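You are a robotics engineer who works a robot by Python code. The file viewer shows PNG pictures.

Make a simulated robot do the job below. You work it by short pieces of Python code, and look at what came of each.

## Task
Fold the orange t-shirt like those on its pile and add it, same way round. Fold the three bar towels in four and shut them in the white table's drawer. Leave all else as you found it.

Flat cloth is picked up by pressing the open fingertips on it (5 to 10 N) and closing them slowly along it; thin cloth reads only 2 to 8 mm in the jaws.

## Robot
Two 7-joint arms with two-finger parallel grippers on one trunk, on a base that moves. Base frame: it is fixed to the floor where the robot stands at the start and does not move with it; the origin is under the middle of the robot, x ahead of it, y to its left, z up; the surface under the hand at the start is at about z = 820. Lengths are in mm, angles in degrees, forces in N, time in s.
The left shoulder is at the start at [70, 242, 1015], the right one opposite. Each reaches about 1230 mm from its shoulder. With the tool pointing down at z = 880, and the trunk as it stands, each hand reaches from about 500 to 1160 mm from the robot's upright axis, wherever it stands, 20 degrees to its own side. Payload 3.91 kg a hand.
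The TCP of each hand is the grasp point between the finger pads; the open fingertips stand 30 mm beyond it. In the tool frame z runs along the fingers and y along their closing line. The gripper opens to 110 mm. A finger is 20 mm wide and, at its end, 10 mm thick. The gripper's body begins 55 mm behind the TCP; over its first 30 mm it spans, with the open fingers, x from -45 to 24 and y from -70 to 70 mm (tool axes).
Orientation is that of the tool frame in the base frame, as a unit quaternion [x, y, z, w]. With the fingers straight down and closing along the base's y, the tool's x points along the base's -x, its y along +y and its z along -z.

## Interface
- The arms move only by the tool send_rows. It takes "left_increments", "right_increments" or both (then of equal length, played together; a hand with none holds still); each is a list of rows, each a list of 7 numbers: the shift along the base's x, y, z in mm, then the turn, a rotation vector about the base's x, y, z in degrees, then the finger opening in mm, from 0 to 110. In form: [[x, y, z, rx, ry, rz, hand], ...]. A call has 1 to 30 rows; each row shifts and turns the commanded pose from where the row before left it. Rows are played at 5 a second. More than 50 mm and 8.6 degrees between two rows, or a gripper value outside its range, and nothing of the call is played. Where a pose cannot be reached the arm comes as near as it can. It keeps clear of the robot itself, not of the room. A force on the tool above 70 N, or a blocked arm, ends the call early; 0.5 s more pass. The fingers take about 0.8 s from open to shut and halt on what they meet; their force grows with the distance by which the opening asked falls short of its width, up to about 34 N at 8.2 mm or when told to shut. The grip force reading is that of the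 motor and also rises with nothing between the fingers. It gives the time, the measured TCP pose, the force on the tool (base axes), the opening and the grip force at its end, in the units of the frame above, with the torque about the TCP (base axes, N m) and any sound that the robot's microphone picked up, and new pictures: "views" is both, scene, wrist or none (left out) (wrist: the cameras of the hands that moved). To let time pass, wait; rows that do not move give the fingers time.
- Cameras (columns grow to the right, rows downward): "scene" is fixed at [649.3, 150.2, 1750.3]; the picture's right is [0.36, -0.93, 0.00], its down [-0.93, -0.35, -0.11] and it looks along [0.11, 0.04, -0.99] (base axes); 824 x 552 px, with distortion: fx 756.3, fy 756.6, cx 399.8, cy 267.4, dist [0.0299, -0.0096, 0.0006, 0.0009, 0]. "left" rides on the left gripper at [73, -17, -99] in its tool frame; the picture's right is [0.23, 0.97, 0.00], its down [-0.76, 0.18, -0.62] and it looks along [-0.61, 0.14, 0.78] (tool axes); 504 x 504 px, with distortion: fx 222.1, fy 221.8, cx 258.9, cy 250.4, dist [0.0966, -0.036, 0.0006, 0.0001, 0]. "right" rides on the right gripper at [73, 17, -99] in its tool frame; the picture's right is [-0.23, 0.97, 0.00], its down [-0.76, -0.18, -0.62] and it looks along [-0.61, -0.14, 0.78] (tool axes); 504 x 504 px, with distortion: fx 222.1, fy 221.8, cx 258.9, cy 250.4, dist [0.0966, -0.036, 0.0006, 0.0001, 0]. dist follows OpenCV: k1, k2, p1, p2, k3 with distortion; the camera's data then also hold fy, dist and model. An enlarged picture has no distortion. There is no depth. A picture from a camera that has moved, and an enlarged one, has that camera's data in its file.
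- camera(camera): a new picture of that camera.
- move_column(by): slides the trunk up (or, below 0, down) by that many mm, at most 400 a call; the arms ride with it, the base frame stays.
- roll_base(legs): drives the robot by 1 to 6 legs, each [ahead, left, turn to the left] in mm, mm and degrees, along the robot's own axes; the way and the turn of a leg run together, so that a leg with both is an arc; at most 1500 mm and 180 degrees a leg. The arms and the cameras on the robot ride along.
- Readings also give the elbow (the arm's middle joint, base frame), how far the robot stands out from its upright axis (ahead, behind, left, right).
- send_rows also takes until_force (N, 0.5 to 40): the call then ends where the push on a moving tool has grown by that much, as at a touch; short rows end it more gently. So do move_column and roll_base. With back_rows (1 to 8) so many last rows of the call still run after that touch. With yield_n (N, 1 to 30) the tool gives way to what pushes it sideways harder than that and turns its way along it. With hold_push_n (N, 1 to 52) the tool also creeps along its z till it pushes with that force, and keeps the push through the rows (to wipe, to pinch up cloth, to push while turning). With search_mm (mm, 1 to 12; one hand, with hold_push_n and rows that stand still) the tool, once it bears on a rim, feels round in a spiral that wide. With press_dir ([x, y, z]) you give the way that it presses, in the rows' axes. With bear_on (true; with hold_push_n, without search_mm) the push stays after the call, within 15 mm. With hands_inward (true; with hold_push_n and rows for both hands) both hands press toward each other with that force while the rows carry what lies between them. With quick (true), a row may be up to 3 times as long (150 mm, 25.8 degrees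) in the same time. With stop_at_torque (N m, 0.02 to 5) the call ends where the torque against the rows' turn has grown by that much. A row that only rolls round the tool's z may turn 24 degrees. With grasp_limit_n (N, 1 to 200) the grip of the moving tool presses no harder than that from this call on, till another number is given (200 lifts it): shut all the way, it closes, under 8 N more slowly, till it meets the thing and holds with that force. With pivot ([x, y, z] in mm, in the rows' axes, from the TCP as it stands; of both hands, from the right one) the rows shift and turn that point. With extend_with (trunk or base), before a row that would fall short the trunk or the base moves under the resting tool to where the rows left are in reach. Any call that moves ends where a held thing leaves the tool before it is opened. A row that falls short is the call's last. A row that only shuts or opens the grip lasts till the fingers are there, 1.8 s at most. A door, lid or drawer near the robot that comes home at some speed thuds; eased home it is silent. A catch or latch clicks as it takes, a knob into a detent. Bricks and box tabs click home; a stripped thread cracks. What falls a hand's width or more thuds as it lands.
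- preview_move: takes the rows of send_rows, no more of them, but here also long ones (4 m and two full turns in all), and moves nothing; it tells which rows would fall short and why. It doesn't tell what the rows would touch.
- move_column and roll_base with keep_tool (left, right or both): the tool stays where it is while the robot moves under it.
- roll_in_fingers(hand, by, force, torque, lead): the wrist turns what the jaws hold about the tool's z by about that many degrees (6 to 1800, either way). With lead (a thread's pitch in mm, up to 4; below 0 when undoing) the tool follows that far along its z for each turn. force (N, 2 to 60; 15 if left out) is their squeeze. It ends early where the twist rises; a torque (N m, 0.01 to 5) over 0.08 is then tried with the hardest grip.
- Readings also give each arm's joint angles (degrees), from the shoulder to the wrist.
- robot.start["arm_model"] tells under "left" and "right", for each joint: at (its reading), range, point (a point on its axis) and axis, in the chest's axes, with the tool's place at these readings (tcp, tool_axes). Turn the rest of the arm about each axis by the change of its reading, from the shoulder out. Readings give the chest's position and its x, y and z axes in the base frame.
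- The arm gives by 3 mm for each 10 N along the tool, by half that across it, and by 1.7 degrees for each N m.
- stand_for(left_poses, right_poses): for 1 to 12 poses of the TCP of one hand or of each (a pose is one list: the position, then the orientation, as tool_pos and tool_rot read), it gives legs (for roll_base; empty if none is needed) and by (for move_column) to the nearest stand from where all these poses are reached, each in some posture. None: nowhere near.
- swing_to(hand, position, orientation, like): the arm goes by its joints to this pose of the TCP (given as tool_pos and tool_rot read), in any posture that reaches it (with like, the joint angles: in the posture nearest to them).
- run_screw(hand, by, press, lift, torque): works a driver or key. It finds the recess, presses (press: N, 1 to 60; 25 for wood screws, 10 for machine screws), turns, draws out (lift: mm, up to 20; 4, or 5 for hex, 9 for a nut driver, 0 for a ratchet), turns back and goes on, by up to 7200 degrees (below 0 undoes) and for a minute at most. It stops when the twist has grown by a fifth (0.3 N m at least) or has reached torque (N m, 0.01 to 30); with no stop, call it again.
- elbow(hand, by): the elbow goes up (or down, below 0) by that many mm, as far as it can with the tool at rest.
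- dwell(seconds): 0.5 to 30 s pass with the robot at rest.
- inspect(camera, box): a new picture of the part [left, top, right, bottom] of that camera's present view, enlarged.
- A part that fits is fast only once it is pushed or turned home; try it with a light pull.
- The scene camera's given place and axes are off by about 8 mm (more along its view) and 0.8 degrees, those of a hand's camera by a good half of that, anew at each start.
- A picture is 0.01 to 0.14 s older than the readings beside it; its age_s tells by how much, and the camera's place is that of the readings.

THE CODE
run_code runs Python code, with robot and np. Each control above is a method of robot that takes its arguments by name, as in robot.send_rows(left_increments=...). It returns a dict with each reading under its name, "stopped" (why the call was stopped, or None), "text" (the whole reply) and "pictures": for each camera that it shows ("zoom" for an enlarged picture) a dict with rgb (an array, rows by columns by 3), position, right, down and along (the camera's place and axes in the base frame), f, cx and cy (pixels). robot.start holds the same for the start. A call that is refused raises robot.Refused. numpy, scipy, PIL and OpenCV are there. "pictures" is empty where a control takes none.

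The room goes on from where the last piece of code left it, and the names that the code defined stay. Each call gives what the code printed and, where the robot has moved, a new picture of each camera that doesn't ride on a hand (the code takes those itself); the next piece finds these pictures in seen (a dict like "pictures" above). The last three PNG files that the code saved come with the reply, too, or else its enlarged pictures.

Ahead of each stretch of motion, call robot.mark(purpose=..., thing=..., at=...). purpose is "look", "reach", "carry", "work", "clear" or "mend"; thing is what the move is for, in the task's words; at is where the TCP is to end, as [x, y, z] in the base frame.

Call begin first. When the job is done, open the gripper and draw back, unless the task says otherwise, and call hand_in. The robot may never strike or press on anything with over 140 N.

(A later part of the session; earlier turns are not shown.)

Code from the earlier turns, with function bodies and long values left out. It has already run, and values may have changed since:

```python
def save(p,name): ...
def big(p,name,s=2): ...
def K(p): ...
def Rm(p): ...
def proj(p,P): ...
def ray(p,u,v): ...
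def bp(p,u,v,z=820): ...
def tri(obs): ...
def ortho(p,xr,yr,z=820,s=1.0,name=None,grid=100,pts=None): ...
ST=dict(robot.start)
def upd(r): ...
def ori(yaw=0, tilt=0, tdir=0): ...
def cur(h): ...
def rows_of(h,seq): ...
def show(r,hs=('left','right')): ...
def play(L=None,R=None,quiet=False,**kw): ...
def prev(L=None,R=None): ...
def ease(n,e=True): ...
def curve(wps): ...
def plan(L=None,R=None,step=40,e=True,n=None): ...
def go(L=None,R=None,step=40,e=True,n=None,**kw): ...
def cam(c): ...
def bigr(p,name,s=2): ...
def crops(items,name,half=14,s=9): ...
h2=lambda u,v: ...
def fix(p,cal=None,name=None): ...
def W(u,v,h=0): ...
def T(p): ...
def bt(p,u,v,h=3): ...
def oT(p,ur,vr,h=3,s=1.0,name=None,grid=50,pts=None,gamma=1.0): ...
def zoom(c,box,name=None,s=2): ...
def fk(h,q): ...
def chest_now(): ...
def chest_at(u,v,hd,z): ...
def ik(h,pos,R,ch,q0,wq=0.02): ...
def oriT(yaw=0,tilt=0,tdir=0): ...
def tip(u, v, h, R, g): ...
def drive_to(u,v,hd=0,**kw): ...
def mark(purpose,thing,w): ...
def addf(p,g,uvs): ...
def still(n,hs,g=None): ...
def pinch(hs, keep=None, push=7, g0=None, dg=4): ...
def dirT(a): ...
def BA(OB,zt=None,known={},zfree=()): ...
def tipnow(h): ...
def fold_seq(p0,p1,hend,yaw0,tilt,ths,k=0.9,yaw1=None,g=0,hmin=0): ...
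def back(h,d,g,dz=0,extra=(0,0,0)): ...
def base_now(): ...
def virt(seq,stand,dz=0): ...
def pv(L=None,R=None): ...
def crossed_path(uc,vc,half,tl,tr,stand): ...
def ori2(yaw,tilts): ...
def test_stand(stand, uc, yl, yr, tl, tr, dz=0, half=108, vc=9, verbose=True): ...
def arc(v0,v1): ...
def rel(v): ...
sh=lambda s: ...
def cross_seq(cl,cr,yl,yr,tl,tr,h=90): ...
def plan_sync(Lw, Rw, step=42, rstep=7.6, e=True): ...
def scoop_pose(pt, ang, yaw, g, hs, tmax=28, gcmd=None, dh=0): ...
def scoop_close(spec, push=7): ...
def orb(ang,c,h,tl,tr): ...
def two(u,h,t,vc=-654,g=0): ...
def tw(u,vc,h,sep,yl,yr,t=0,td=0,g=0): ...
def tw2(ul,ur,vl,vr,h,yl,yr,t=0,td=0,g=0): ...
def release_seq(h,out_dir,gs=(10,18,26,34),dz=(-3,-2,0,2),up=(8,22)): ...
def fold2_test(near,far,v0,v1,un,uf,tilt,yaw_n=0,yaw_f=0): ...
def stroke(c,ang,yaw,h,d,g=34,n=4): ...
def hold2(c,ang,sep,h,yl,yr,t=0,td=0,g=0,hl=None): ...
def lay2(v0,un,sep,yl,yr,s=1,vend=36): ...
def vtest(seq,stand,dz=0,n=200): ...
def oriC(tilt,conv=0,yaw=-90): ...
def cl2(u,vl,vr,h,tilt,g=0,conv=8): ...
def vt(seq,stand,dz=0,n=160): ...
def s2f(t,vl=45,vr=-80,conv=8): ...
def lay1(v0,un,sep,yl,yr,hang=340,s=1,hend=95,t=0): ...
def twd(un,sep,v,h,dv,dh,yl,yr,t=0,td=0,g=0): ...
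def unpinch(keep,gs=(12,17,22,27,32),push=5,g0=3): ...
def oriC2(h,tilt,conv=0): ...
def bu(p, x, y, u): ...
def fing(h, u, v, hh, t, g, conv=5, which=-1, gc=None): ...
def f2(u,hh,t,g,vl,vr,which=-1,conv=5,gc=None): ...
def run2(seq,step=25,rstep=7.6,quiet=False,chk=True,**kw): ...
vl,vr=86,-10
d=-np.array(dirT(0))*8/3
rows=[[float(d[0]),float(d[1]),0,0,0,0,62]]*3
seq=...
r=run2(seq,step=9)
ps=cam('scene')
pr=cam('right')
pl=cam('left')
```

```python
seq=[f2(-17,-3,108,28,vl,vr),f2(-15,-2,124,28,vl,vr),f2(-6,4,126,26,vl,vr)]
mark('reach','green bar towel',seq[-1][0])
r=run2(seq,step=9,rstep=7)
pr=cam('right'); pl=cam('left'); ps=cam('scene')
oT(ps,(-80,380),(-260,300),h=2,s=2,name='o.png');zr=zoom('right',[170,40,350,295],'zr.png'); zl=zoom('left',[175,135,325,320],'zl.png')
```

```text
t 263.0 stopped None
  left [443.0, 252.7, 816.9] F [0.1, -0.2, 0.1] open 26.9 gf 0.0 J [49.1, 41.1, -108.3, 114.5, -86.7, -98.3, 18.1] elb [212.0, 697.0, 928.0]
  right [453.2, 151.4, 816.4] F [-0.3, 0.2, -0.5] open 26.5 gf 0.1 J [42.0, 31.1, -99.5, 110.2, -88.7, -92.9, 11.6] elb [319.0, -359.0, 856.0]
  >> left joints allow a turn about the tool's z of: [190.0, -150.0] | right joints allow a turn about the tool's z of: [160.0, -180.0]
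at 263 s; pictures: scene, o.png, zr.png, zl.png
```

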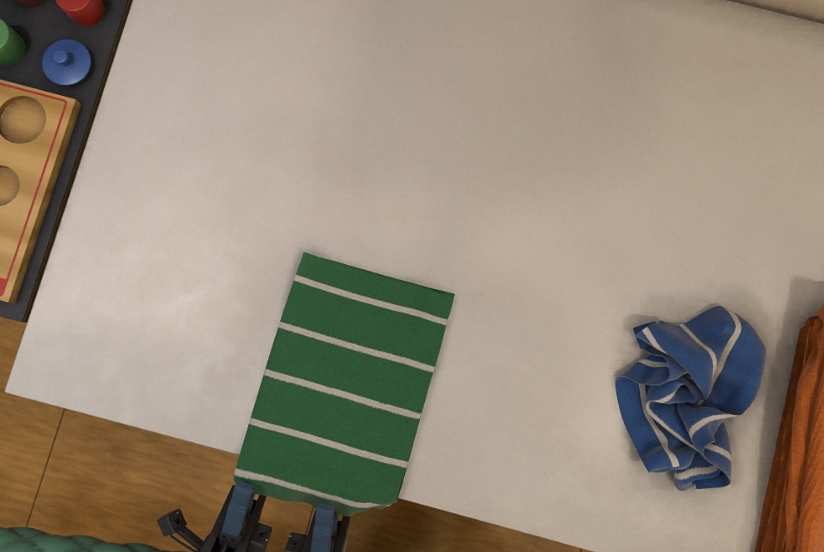

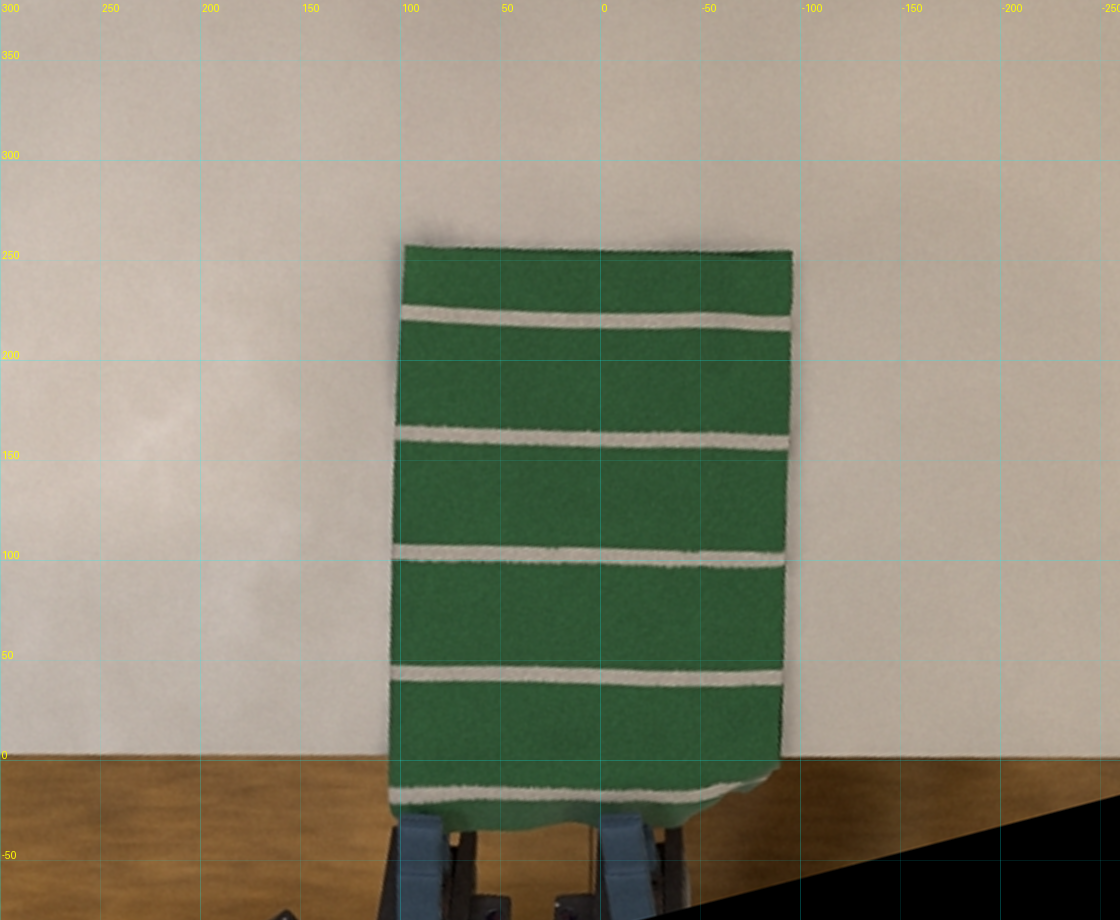

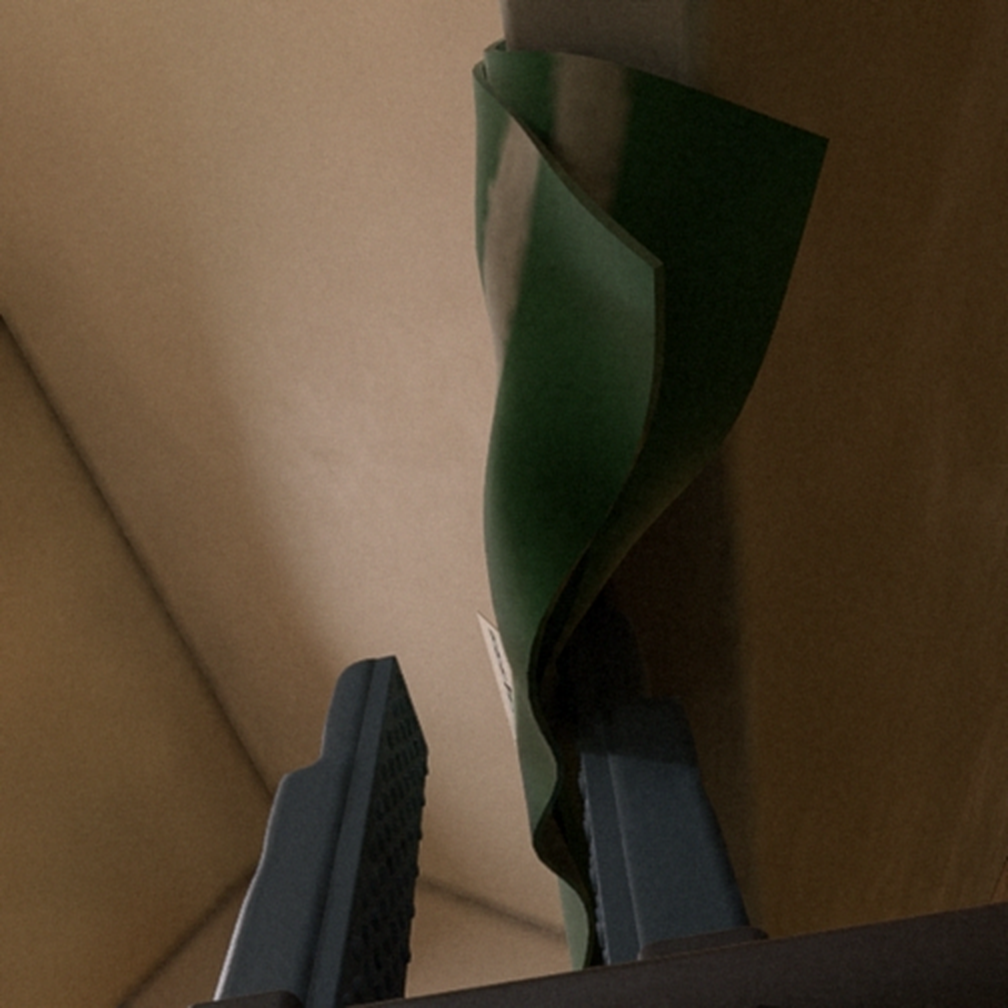

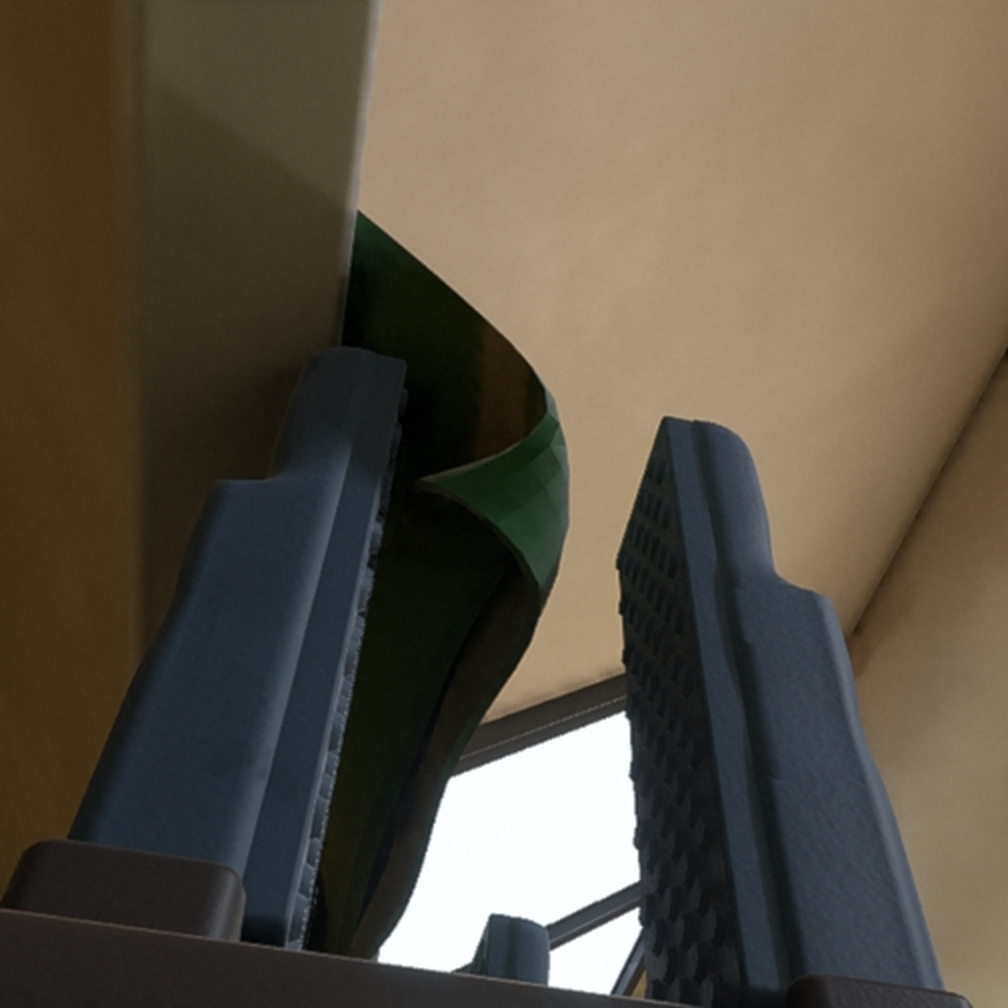

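```python
seq=[(fing('left',-8,vl,2.5,126,18),fing('right',-6,vr,4,126,20)),
     (fing('left',-11,vl,0.5,126,12),fing('right',-6,vr,4,126,16)),
     (fing('left',-12,vl,0,126,3,gc=0),fing('right',-6,vr,4,126,16))]
mark('reach','green bar towel',fing('right',-6,-66,4,126,3))
r=run2(seq,step=5,quiet=True)
seq=[(fing('left',-12,vl,0,126,3,gc=0),fing('right',-6,-66,4,126,16))]
r=run2(seq,step=12)
pr=cam('right'); pl=cam('left'); ps=cam('scene')
oT(ps,(-80,380),(-260,300),h=2,s=2,name='o.png');zr=zoom('right',[170,110,350,295],'zr.png'); zl=zoom('left',[175,135,325,320],'zl.png')
```

```text
t 266.3 stopped None
  left [443.4, 252.1, 803.8] F [-0.1, -0.1, 0.1] open 3.9 gf 3.8 J [48.3, 40.7, -108.3, 112.9, -87.5, -98.3, 19.4] elb [211.0, 694.0, 922.0]
  right [461.7, 95.8, 812.8] F [-0.5, 0.4, -0.3] open 16.4 gf 0.0 J [42.2, 36.8, -99.8, 112.2, -89.2, -92.7, 15.2] elb [306.0, -407.0, 877.0]
  >> left joints allow a turn about the tool's z of: [190.0, -150.0] | right joints allow a turn about the tool's z of: [150.0, -190.0]
at 266 s; pictures: scene, o.png, zr.png, zl.png
```

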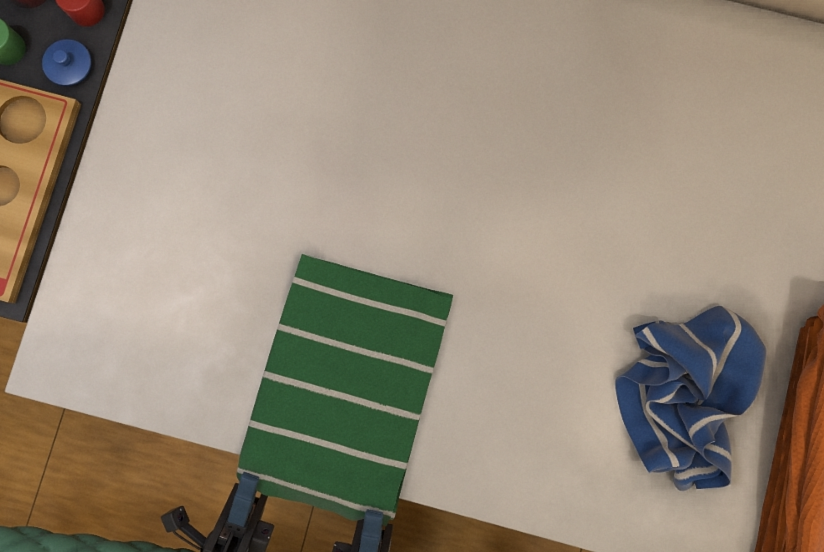

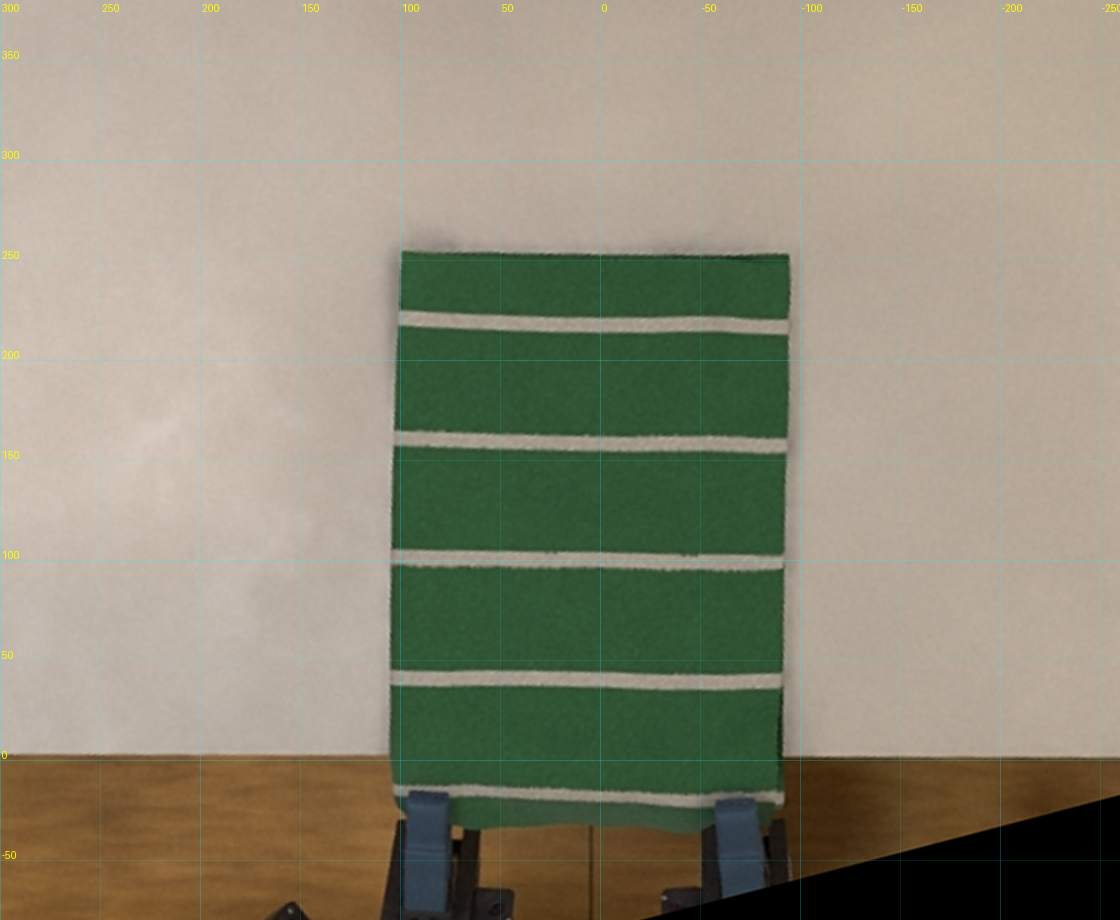

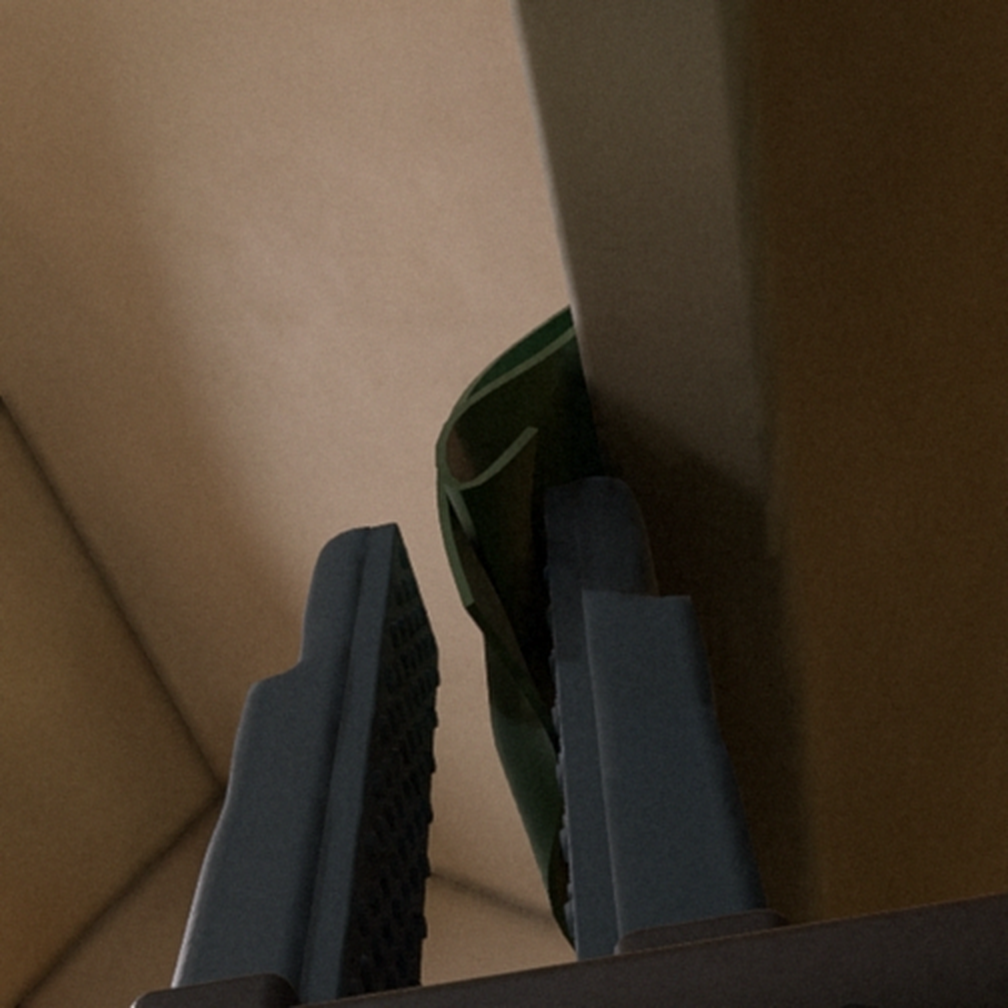

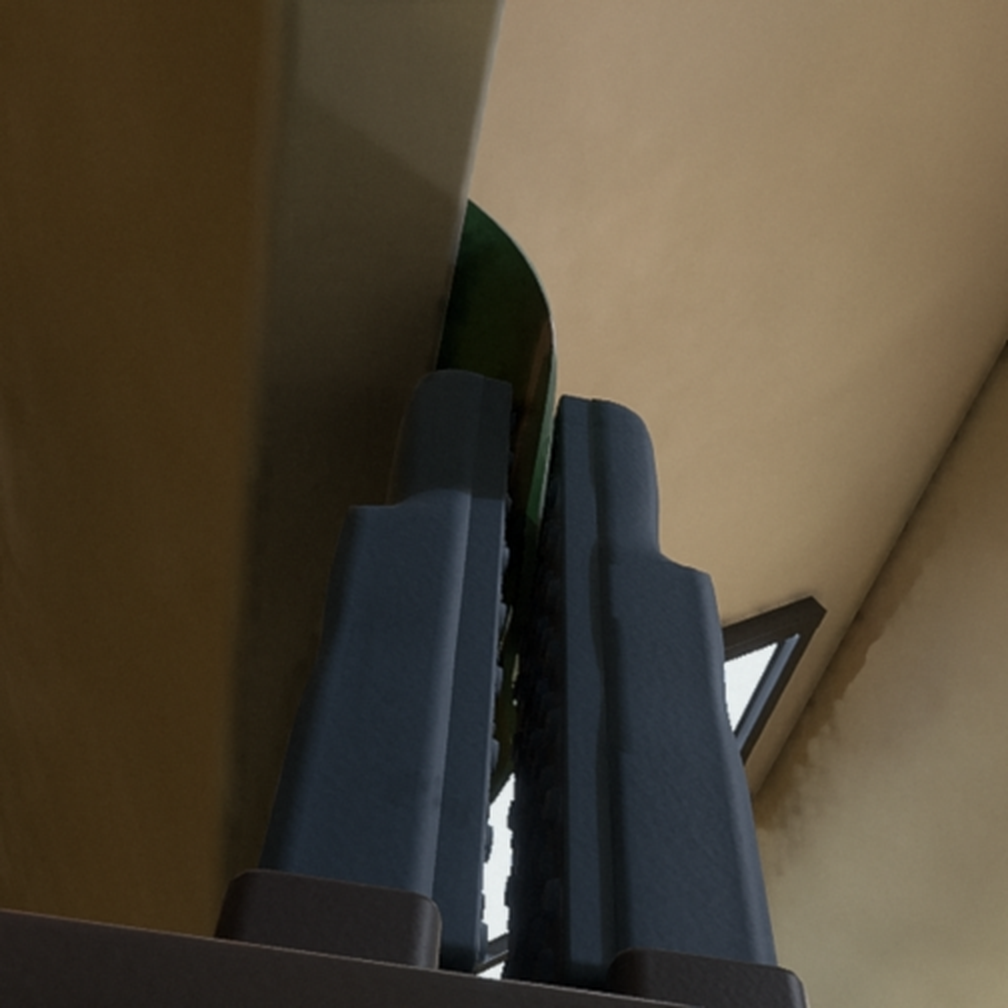

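```python
Lf=fing('left',-12,vl,0,126,3,gc=0)
seq=[(Lf,fing('right',-7,-76,6,118,22)),(Lf,fing('right',-18,-79,8,104,24)),(Lf,fing('right',-32,-79,6,100,24))]
mark('mend','green bar towel',seq[-1][1])
r=run2(seq,step=8)
pr=cam('right'); ps=cam('scene')
oT(ps,(-80,120),(-160,160),h=2,s=3,name='o.png');zr=zoom('right',[170,110,350,295],'zr.png')
```

```text
t 268.4 stopped None
  left [444.1, 252.3, 803.7] F [0.1, -0.1, 0.1] open 3.9 gf 3.6 J [48.4, 40.7, -108.3, 112.9, -87.4, -98.2, 19.4] elb [211.0, 694.0, 922.0]
  right [434.5, 80.0, 832.6] F [-0.2, -0.3, -0.5] open 22.2 gf 0.0 J [41.0, 41.7, -97.2, 127.3, -64.6, -87.7, 6.5] elb [287.0, -447.0, 891.0]
  >> left joints allow a turn about the tool's z of: [190.0, -150.0] | right joints allow a turn about the tool's z of: [170.0, -190.0]
at 268 s; pictures: scene, o.png, zr.png
```

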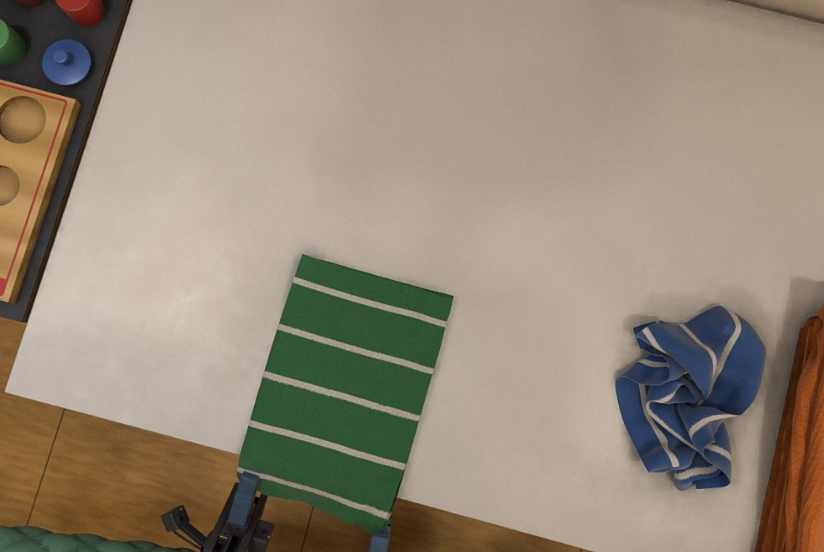

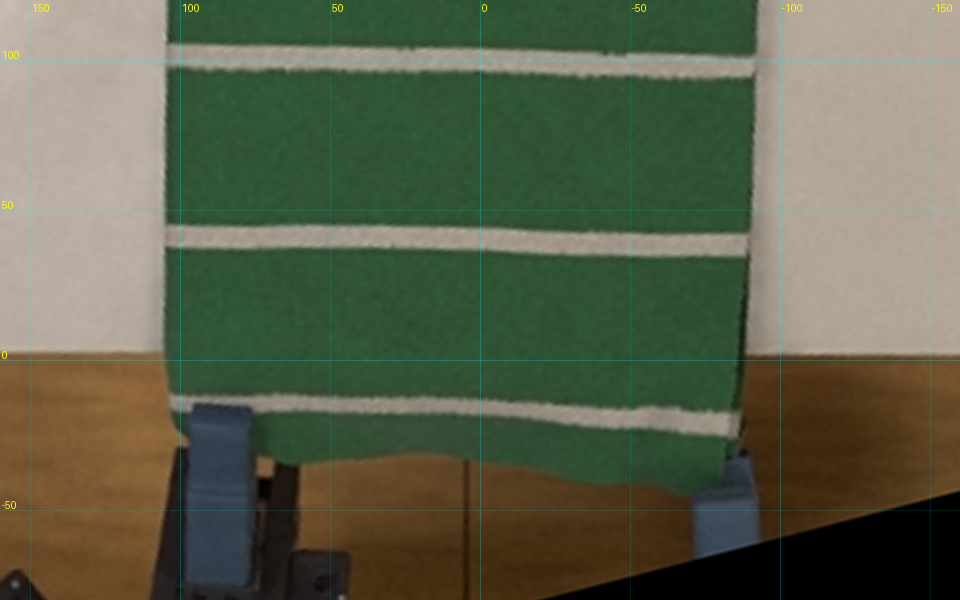

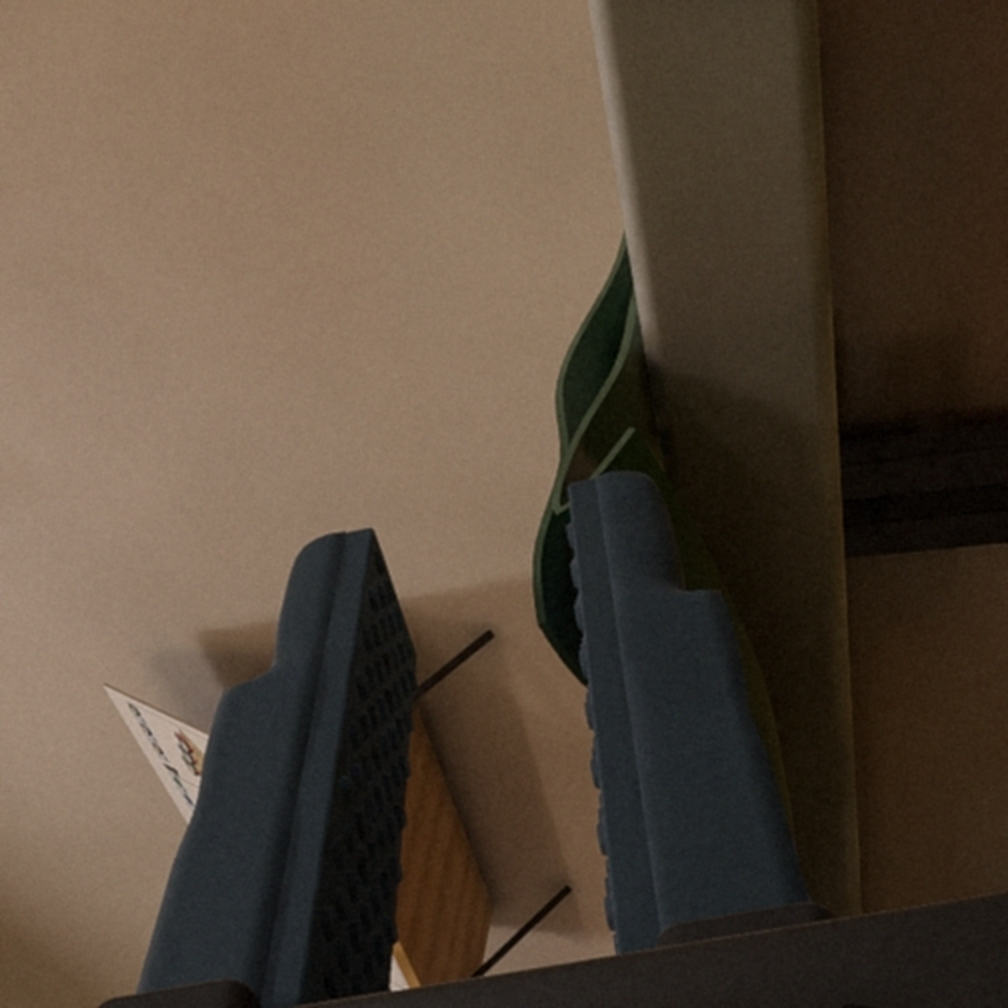

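```python
seq=[(Lf,fing('right',-40,-79,-8,97,36)),(Lf,fing('right',-32,-79,-22,95,48)),(Lf,fing('right',-4,-79,-21,94,48)),(Lf,fing('right',-3,-79,-6,93,38))]
mark('mend','green bar towel',seq[-1][1])
r=run2(seq,step=12)
zr=zoom('right',[170,110,350,295],'zr0.png')
seq=[(Lf,fing('right',-12,-79,-3,93,34)),(Lf,fing('right',-30,-79,-1,95,30))]
r=run2(seq,step=8)
ps=cam('scene')
oT(ps,(-80,120),(-160,160),h=2,s=3,name='o.png');zr=zoom('right',[170,110,350,295],'zr.png')
```

```text
t 270.2 stopped None
  left [442.6, 252.4, 803.5] F [-0.1, 0.1, 0.3] open 3.9 gf 3.1 J [48.1, 40.7, -108.1, 113.2, -86.9, -98.4, 19.0] elb [210.0, 694.0, 920.0]
  right [464.2, 84.0, 831.8] F [-0.6, 0.1, -0.8] open 38.6 gf 0.4 J [43.1, 41.7, -95.0, 127.6, -54.0, -85.4, 5.2] elb [299.0, -446.0, 903.0]
  >> left joints allow a turn about the tool's z of: [190.0, -150.0] | right joints allow a turn about the tool's z of: [230.0, -210.0]
t 271.8 stopped None
  left [443.5, 252.7, 803.9] F [0.0, 0.1, 0.2] open 3.9 gf 3.6 J [48.3, 40.8, -108.2, 113.0, -87.3, -98.1, 19.4] elb [210.0, 695.0, 921.0]
  right [436.2, 79.6, 831.1] F [0.0, 0.0, -0.2] open 31.6 gf 0.0 J [40.8, 42.0, -95.9, 128.9, -58.8, -87.0, 5.3] elb [286.0, -450.0, 893.0]
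  >> left joints allow a turn about the tool's z of: [190.0, -150.0] | right joints allow a turn about the tool's z of: [220.0, -200.0]
at 272 s; pictures: scene, zr0.png, o.png, zr.png
```

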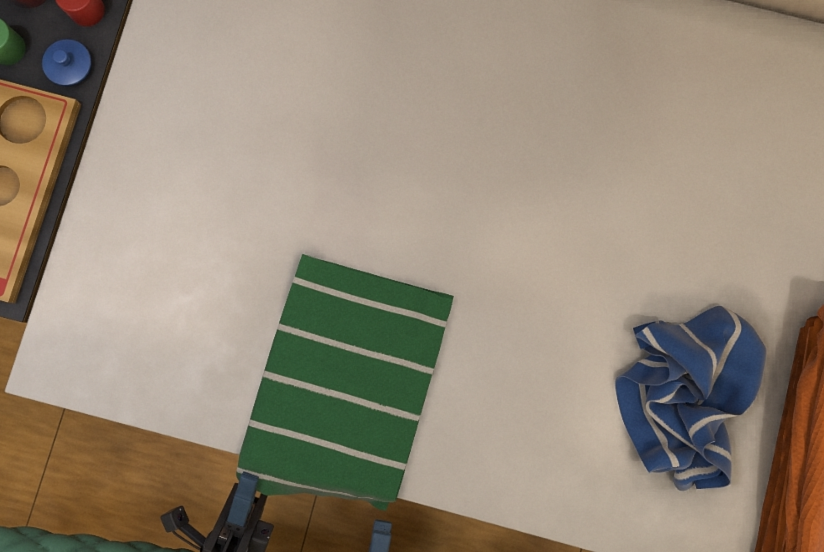

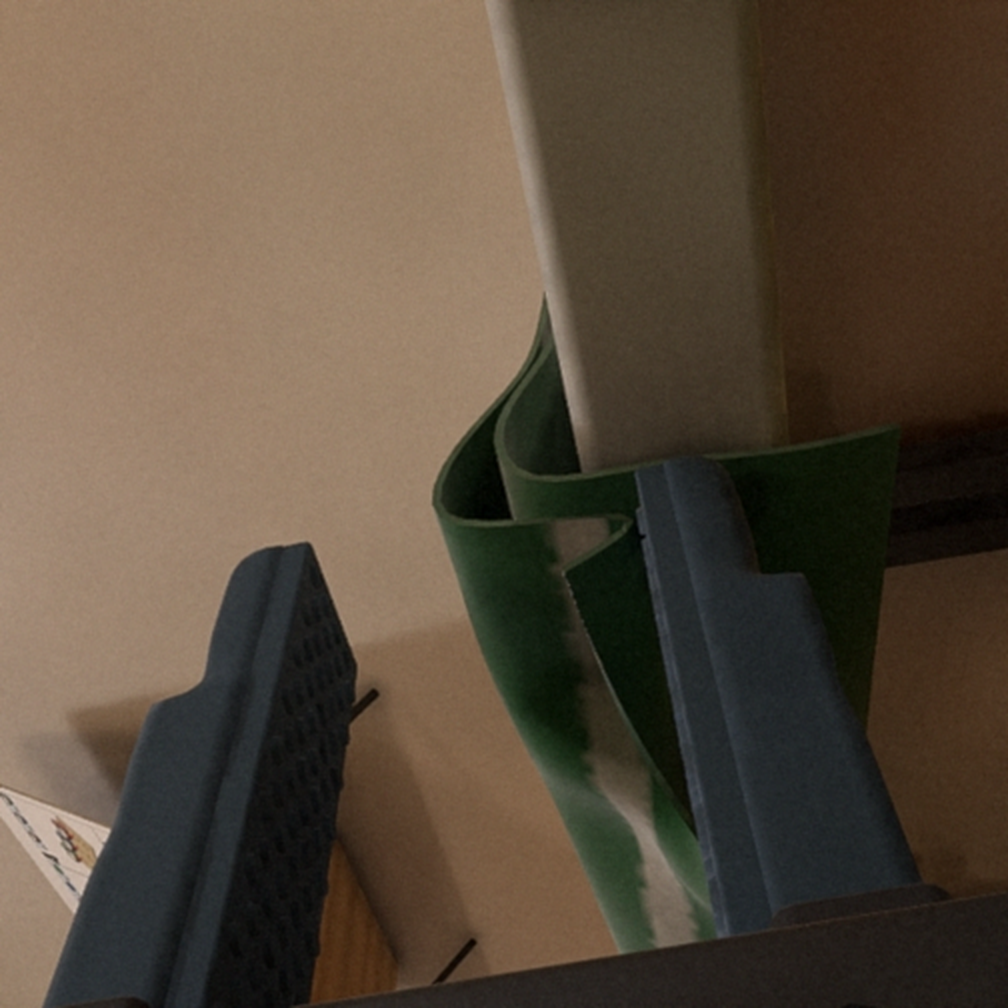

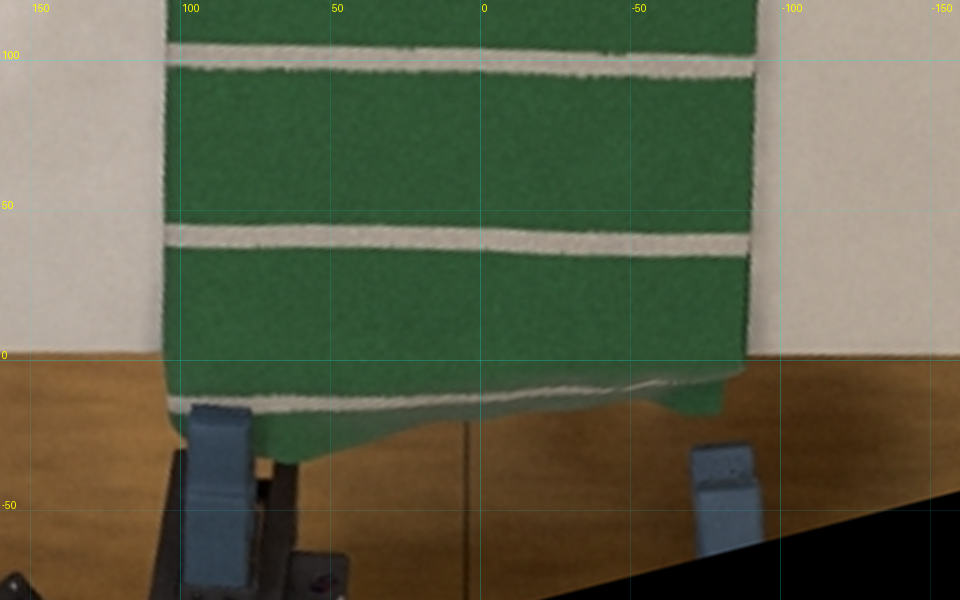

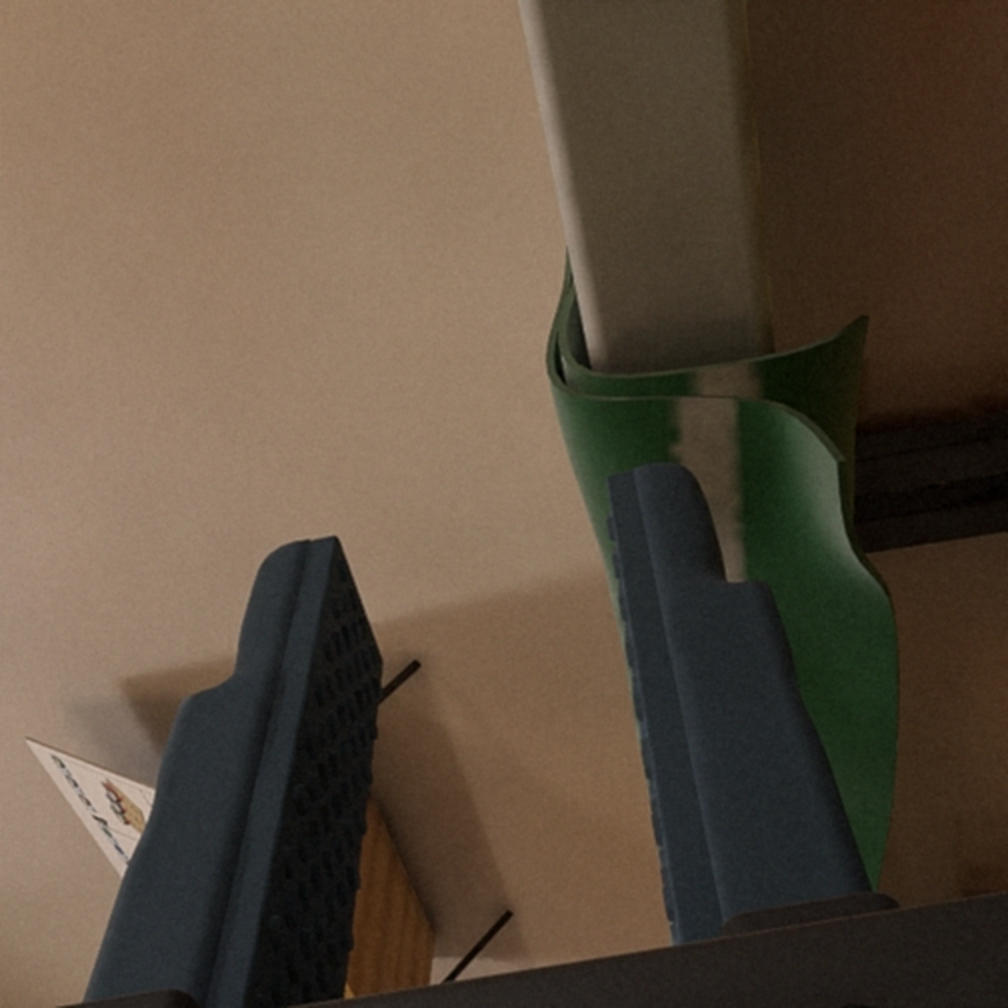

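```python
vr=-72
seq=[(Lf,fing('right',-34,vr,-30,94,60)),(Lf,fing('right',-26,vr,-54,92,76)),(Lf,fing('right',22,vr,-53,92,76)),(Lf,fing('right',23,vr,-38,92,60)),(Lf,fing('right',12,vr,-29,92,52)),(Lf,fing('right',-2,vr,-27,94,48))]
mark('mend','green bar towel',seq[-1][1])
r=run2(seq,step=14)
zr=zoom('right',[170,110,350,295],'zr0.png')
```

```text
t 275.1 stopped None
  left [443.6, 252.6, 803.5] F [0.1, 0.1, 0.2] open 3.9 gf 3.0 J [48.2, 40.7, -108.2, 112.9, -87.4, -98.2, 19.5] elb [210.0, 694.0, 922.0]
  right [464.0, 90.8, 814.7] F [-0.2, 0.0, -0.6] open 48.0 gf 0.1 J [42.2, 40.6, -95.6, 125.3, -56.0, -85.5, 6.8] elb [298.0, -437.0, 894.0]
  >> left joints allow a turn about the tool's z of: [190.0, -150.0] | right joints allow a turn about the tool's z of: [220.0, -210.0]
at 275 s; pictures: scene, zr0.png
```

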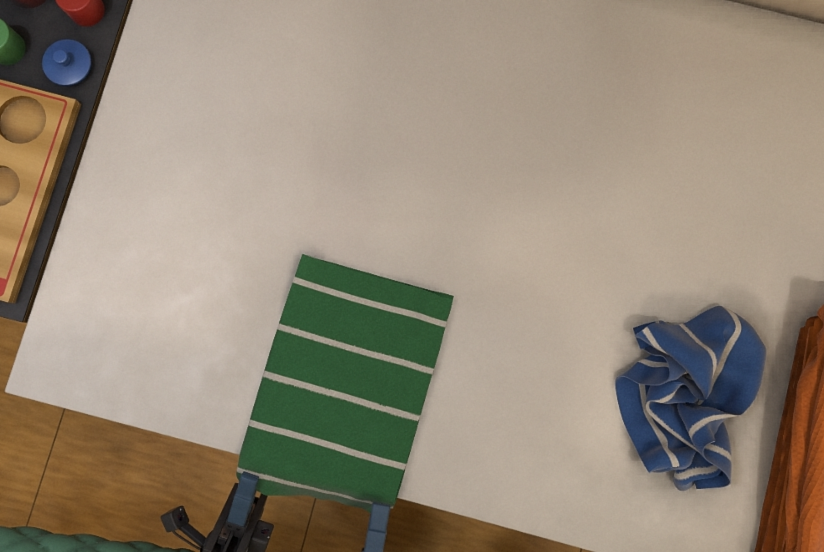

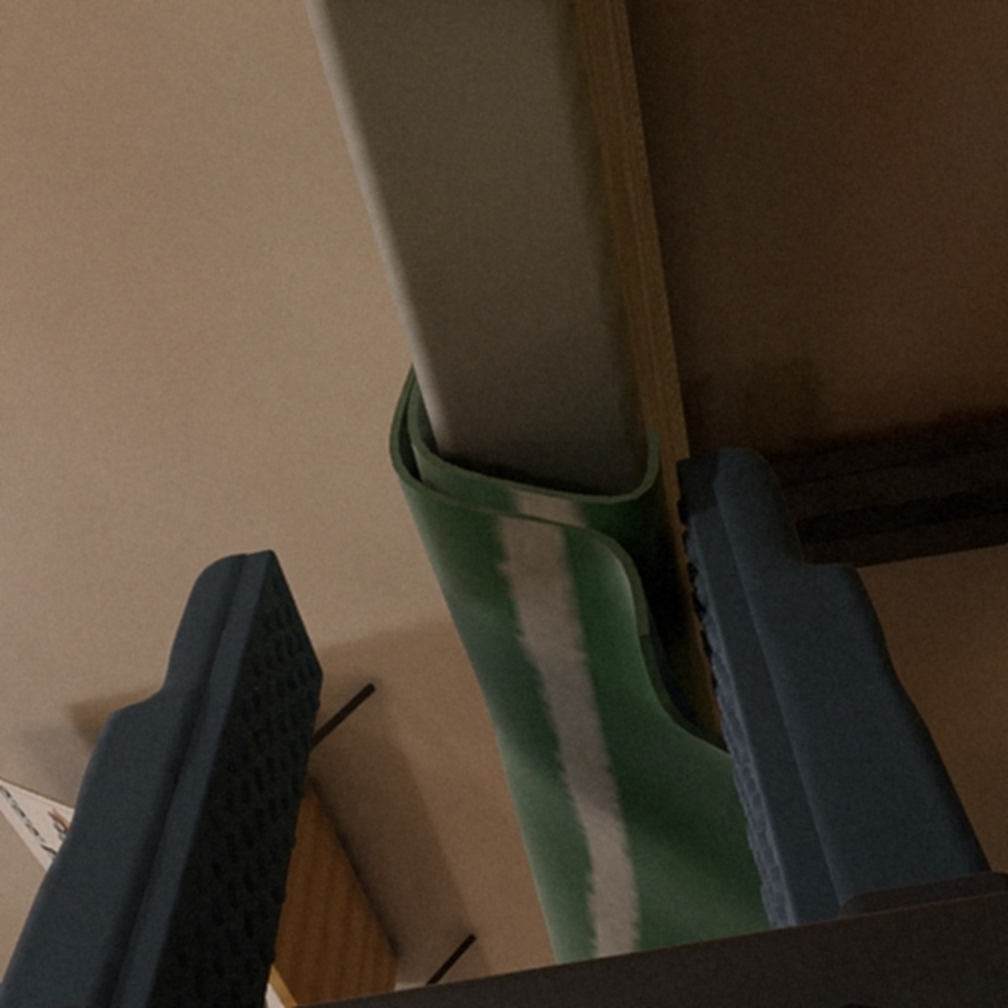

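```python
seq=[(Lf,fing('right',-3,-72,-50,100,70)),(Lf,fing('right',2,-12,-50,122,66))]
mark('mend','green bar towel',fing('right',-6,-12,3,126,22))
r=run2(seq,step=18)
zr=zoom('right',[150,40,390,295],'zr0.png'); pl=cam('left'); big(pl,'l.png')
```

```text
t 276.9 stopped None
  left [443.9, 252.4, 803.7] F [0.1, 0.1, -0.2] open 3.9 gf 3.1 J [48.1, 40.5, -108.0, 112.7, -87.6, -98.5, 19.0] elb [210.0, 693.0, 920.0]
  right [450.4, 149.7, 782.5] F [-0.3, 0.1, -0.3] open 65.9 gf 0.0 J [40.4, 30.8, -100.0, 108.6, -86.3, -92.6, 13.4] elb [309.0, -358.0, 847.0]
  >> left joints allow a turn about the tool's z of: [190.0, -150.0] | right joints allow a turn about the tool's z of: [140.0, -170.0]
at 277 s; pictures: scene, zr0.png, l.png
```

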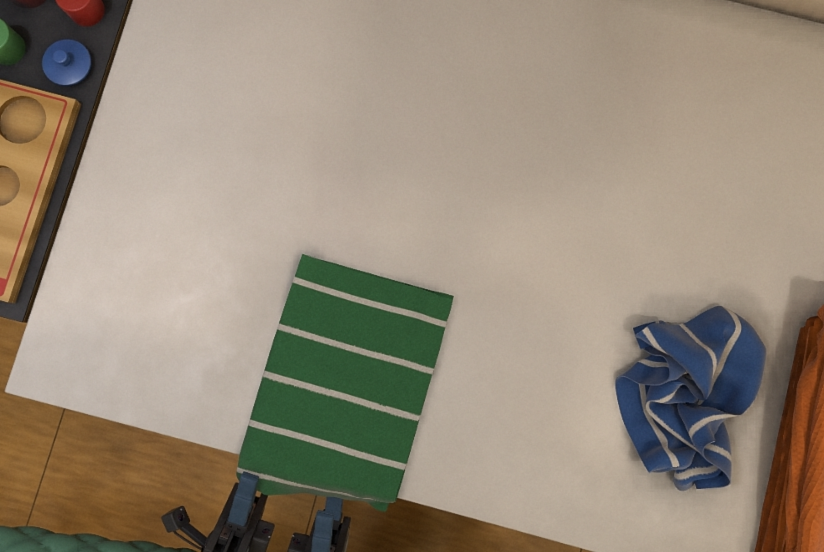

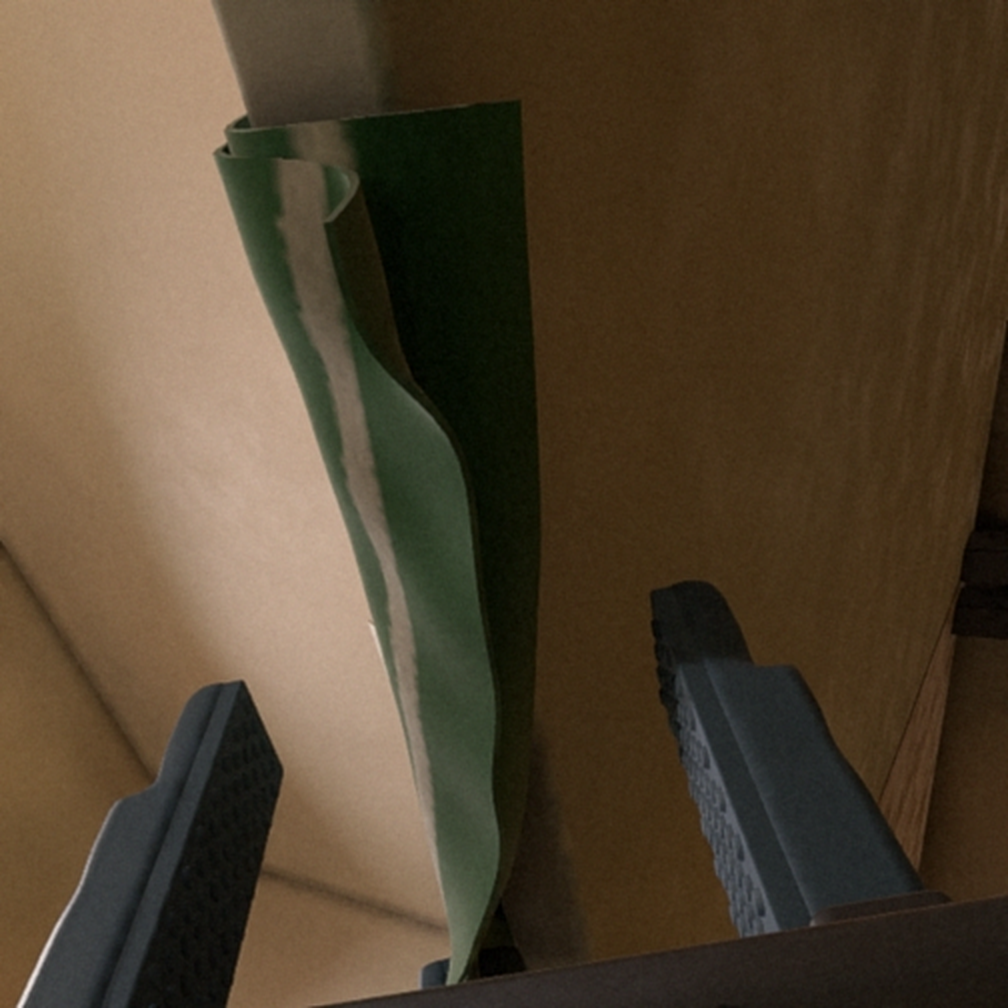

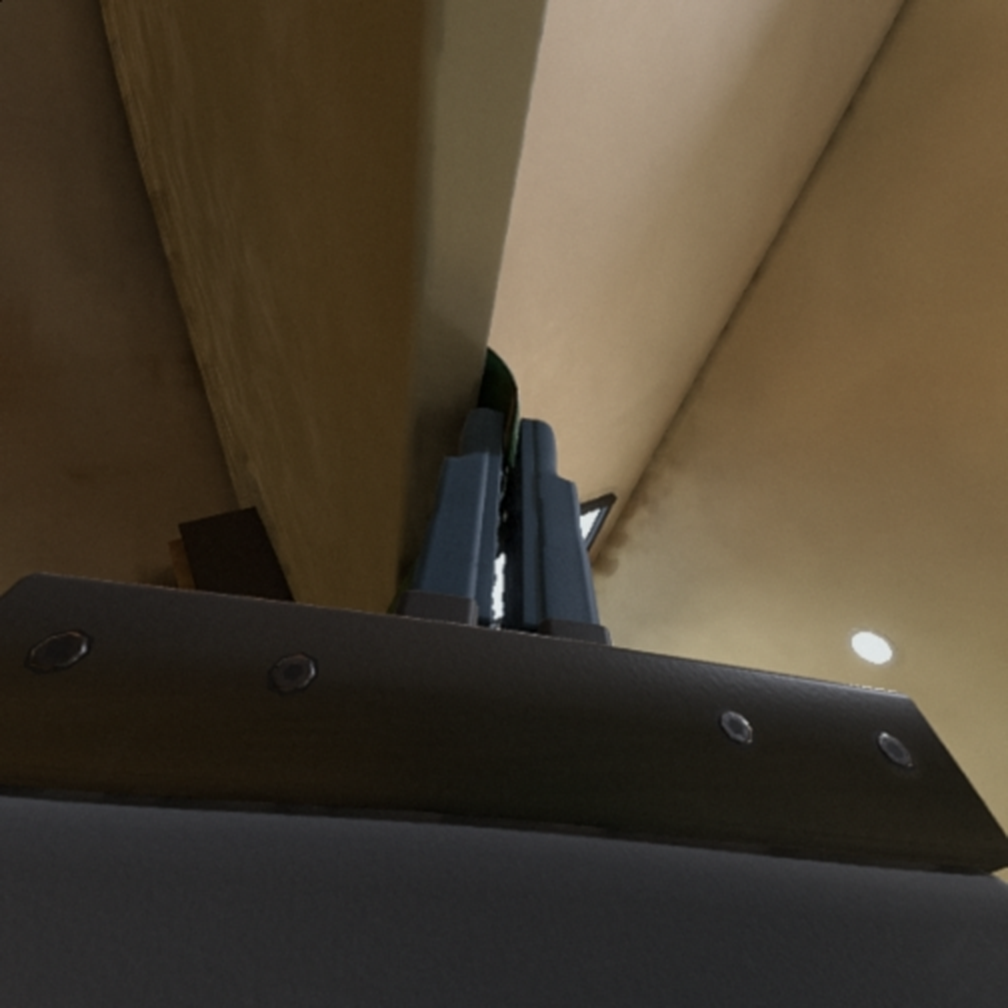

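```python
vr=-66
seq=[(Lf,fing('right',16,-40,-52,134,60)),(Lf,fing('right',22,vr,-46,142,56)),(Lf,fing('right',17,vr,-30,144,50)),(Lf,fing('right',-6,vr,-29,144,42))]
mark('reach','green bar towel',fing('right',-7,vr,3,135,22))
r=run2(seq,step=14)
zr=zoom('right',[170,110,350,295],'zr0.png')
```

```text
t 279.3 stopped None
  left [442.9, 252.3, 803.3] F [0.2, -0.1, -0.1] open 3.9 gf 3.8 J [48.0, 40.6, -107.9, 113.1, -87.2, -98.4, 19.0] elb [209.0, 693.0, 919.0]
  right [455.9, 95.6, 778.9] F [-0.4, 0.3, -0.5] open 43.7 gf 0.2 J [39.7, 33.3, -98.6, 100.2, -107.6, -99.3, 20.2] elb [300.0, -379.0, 851.0]
  >> left joints allow a turn about the tool's z of: [190.0, -150.0] | right joints allow a turn about the tool's z of: [150.0, -200.0]
at 279 s; pictures: scene, zr0.png
```

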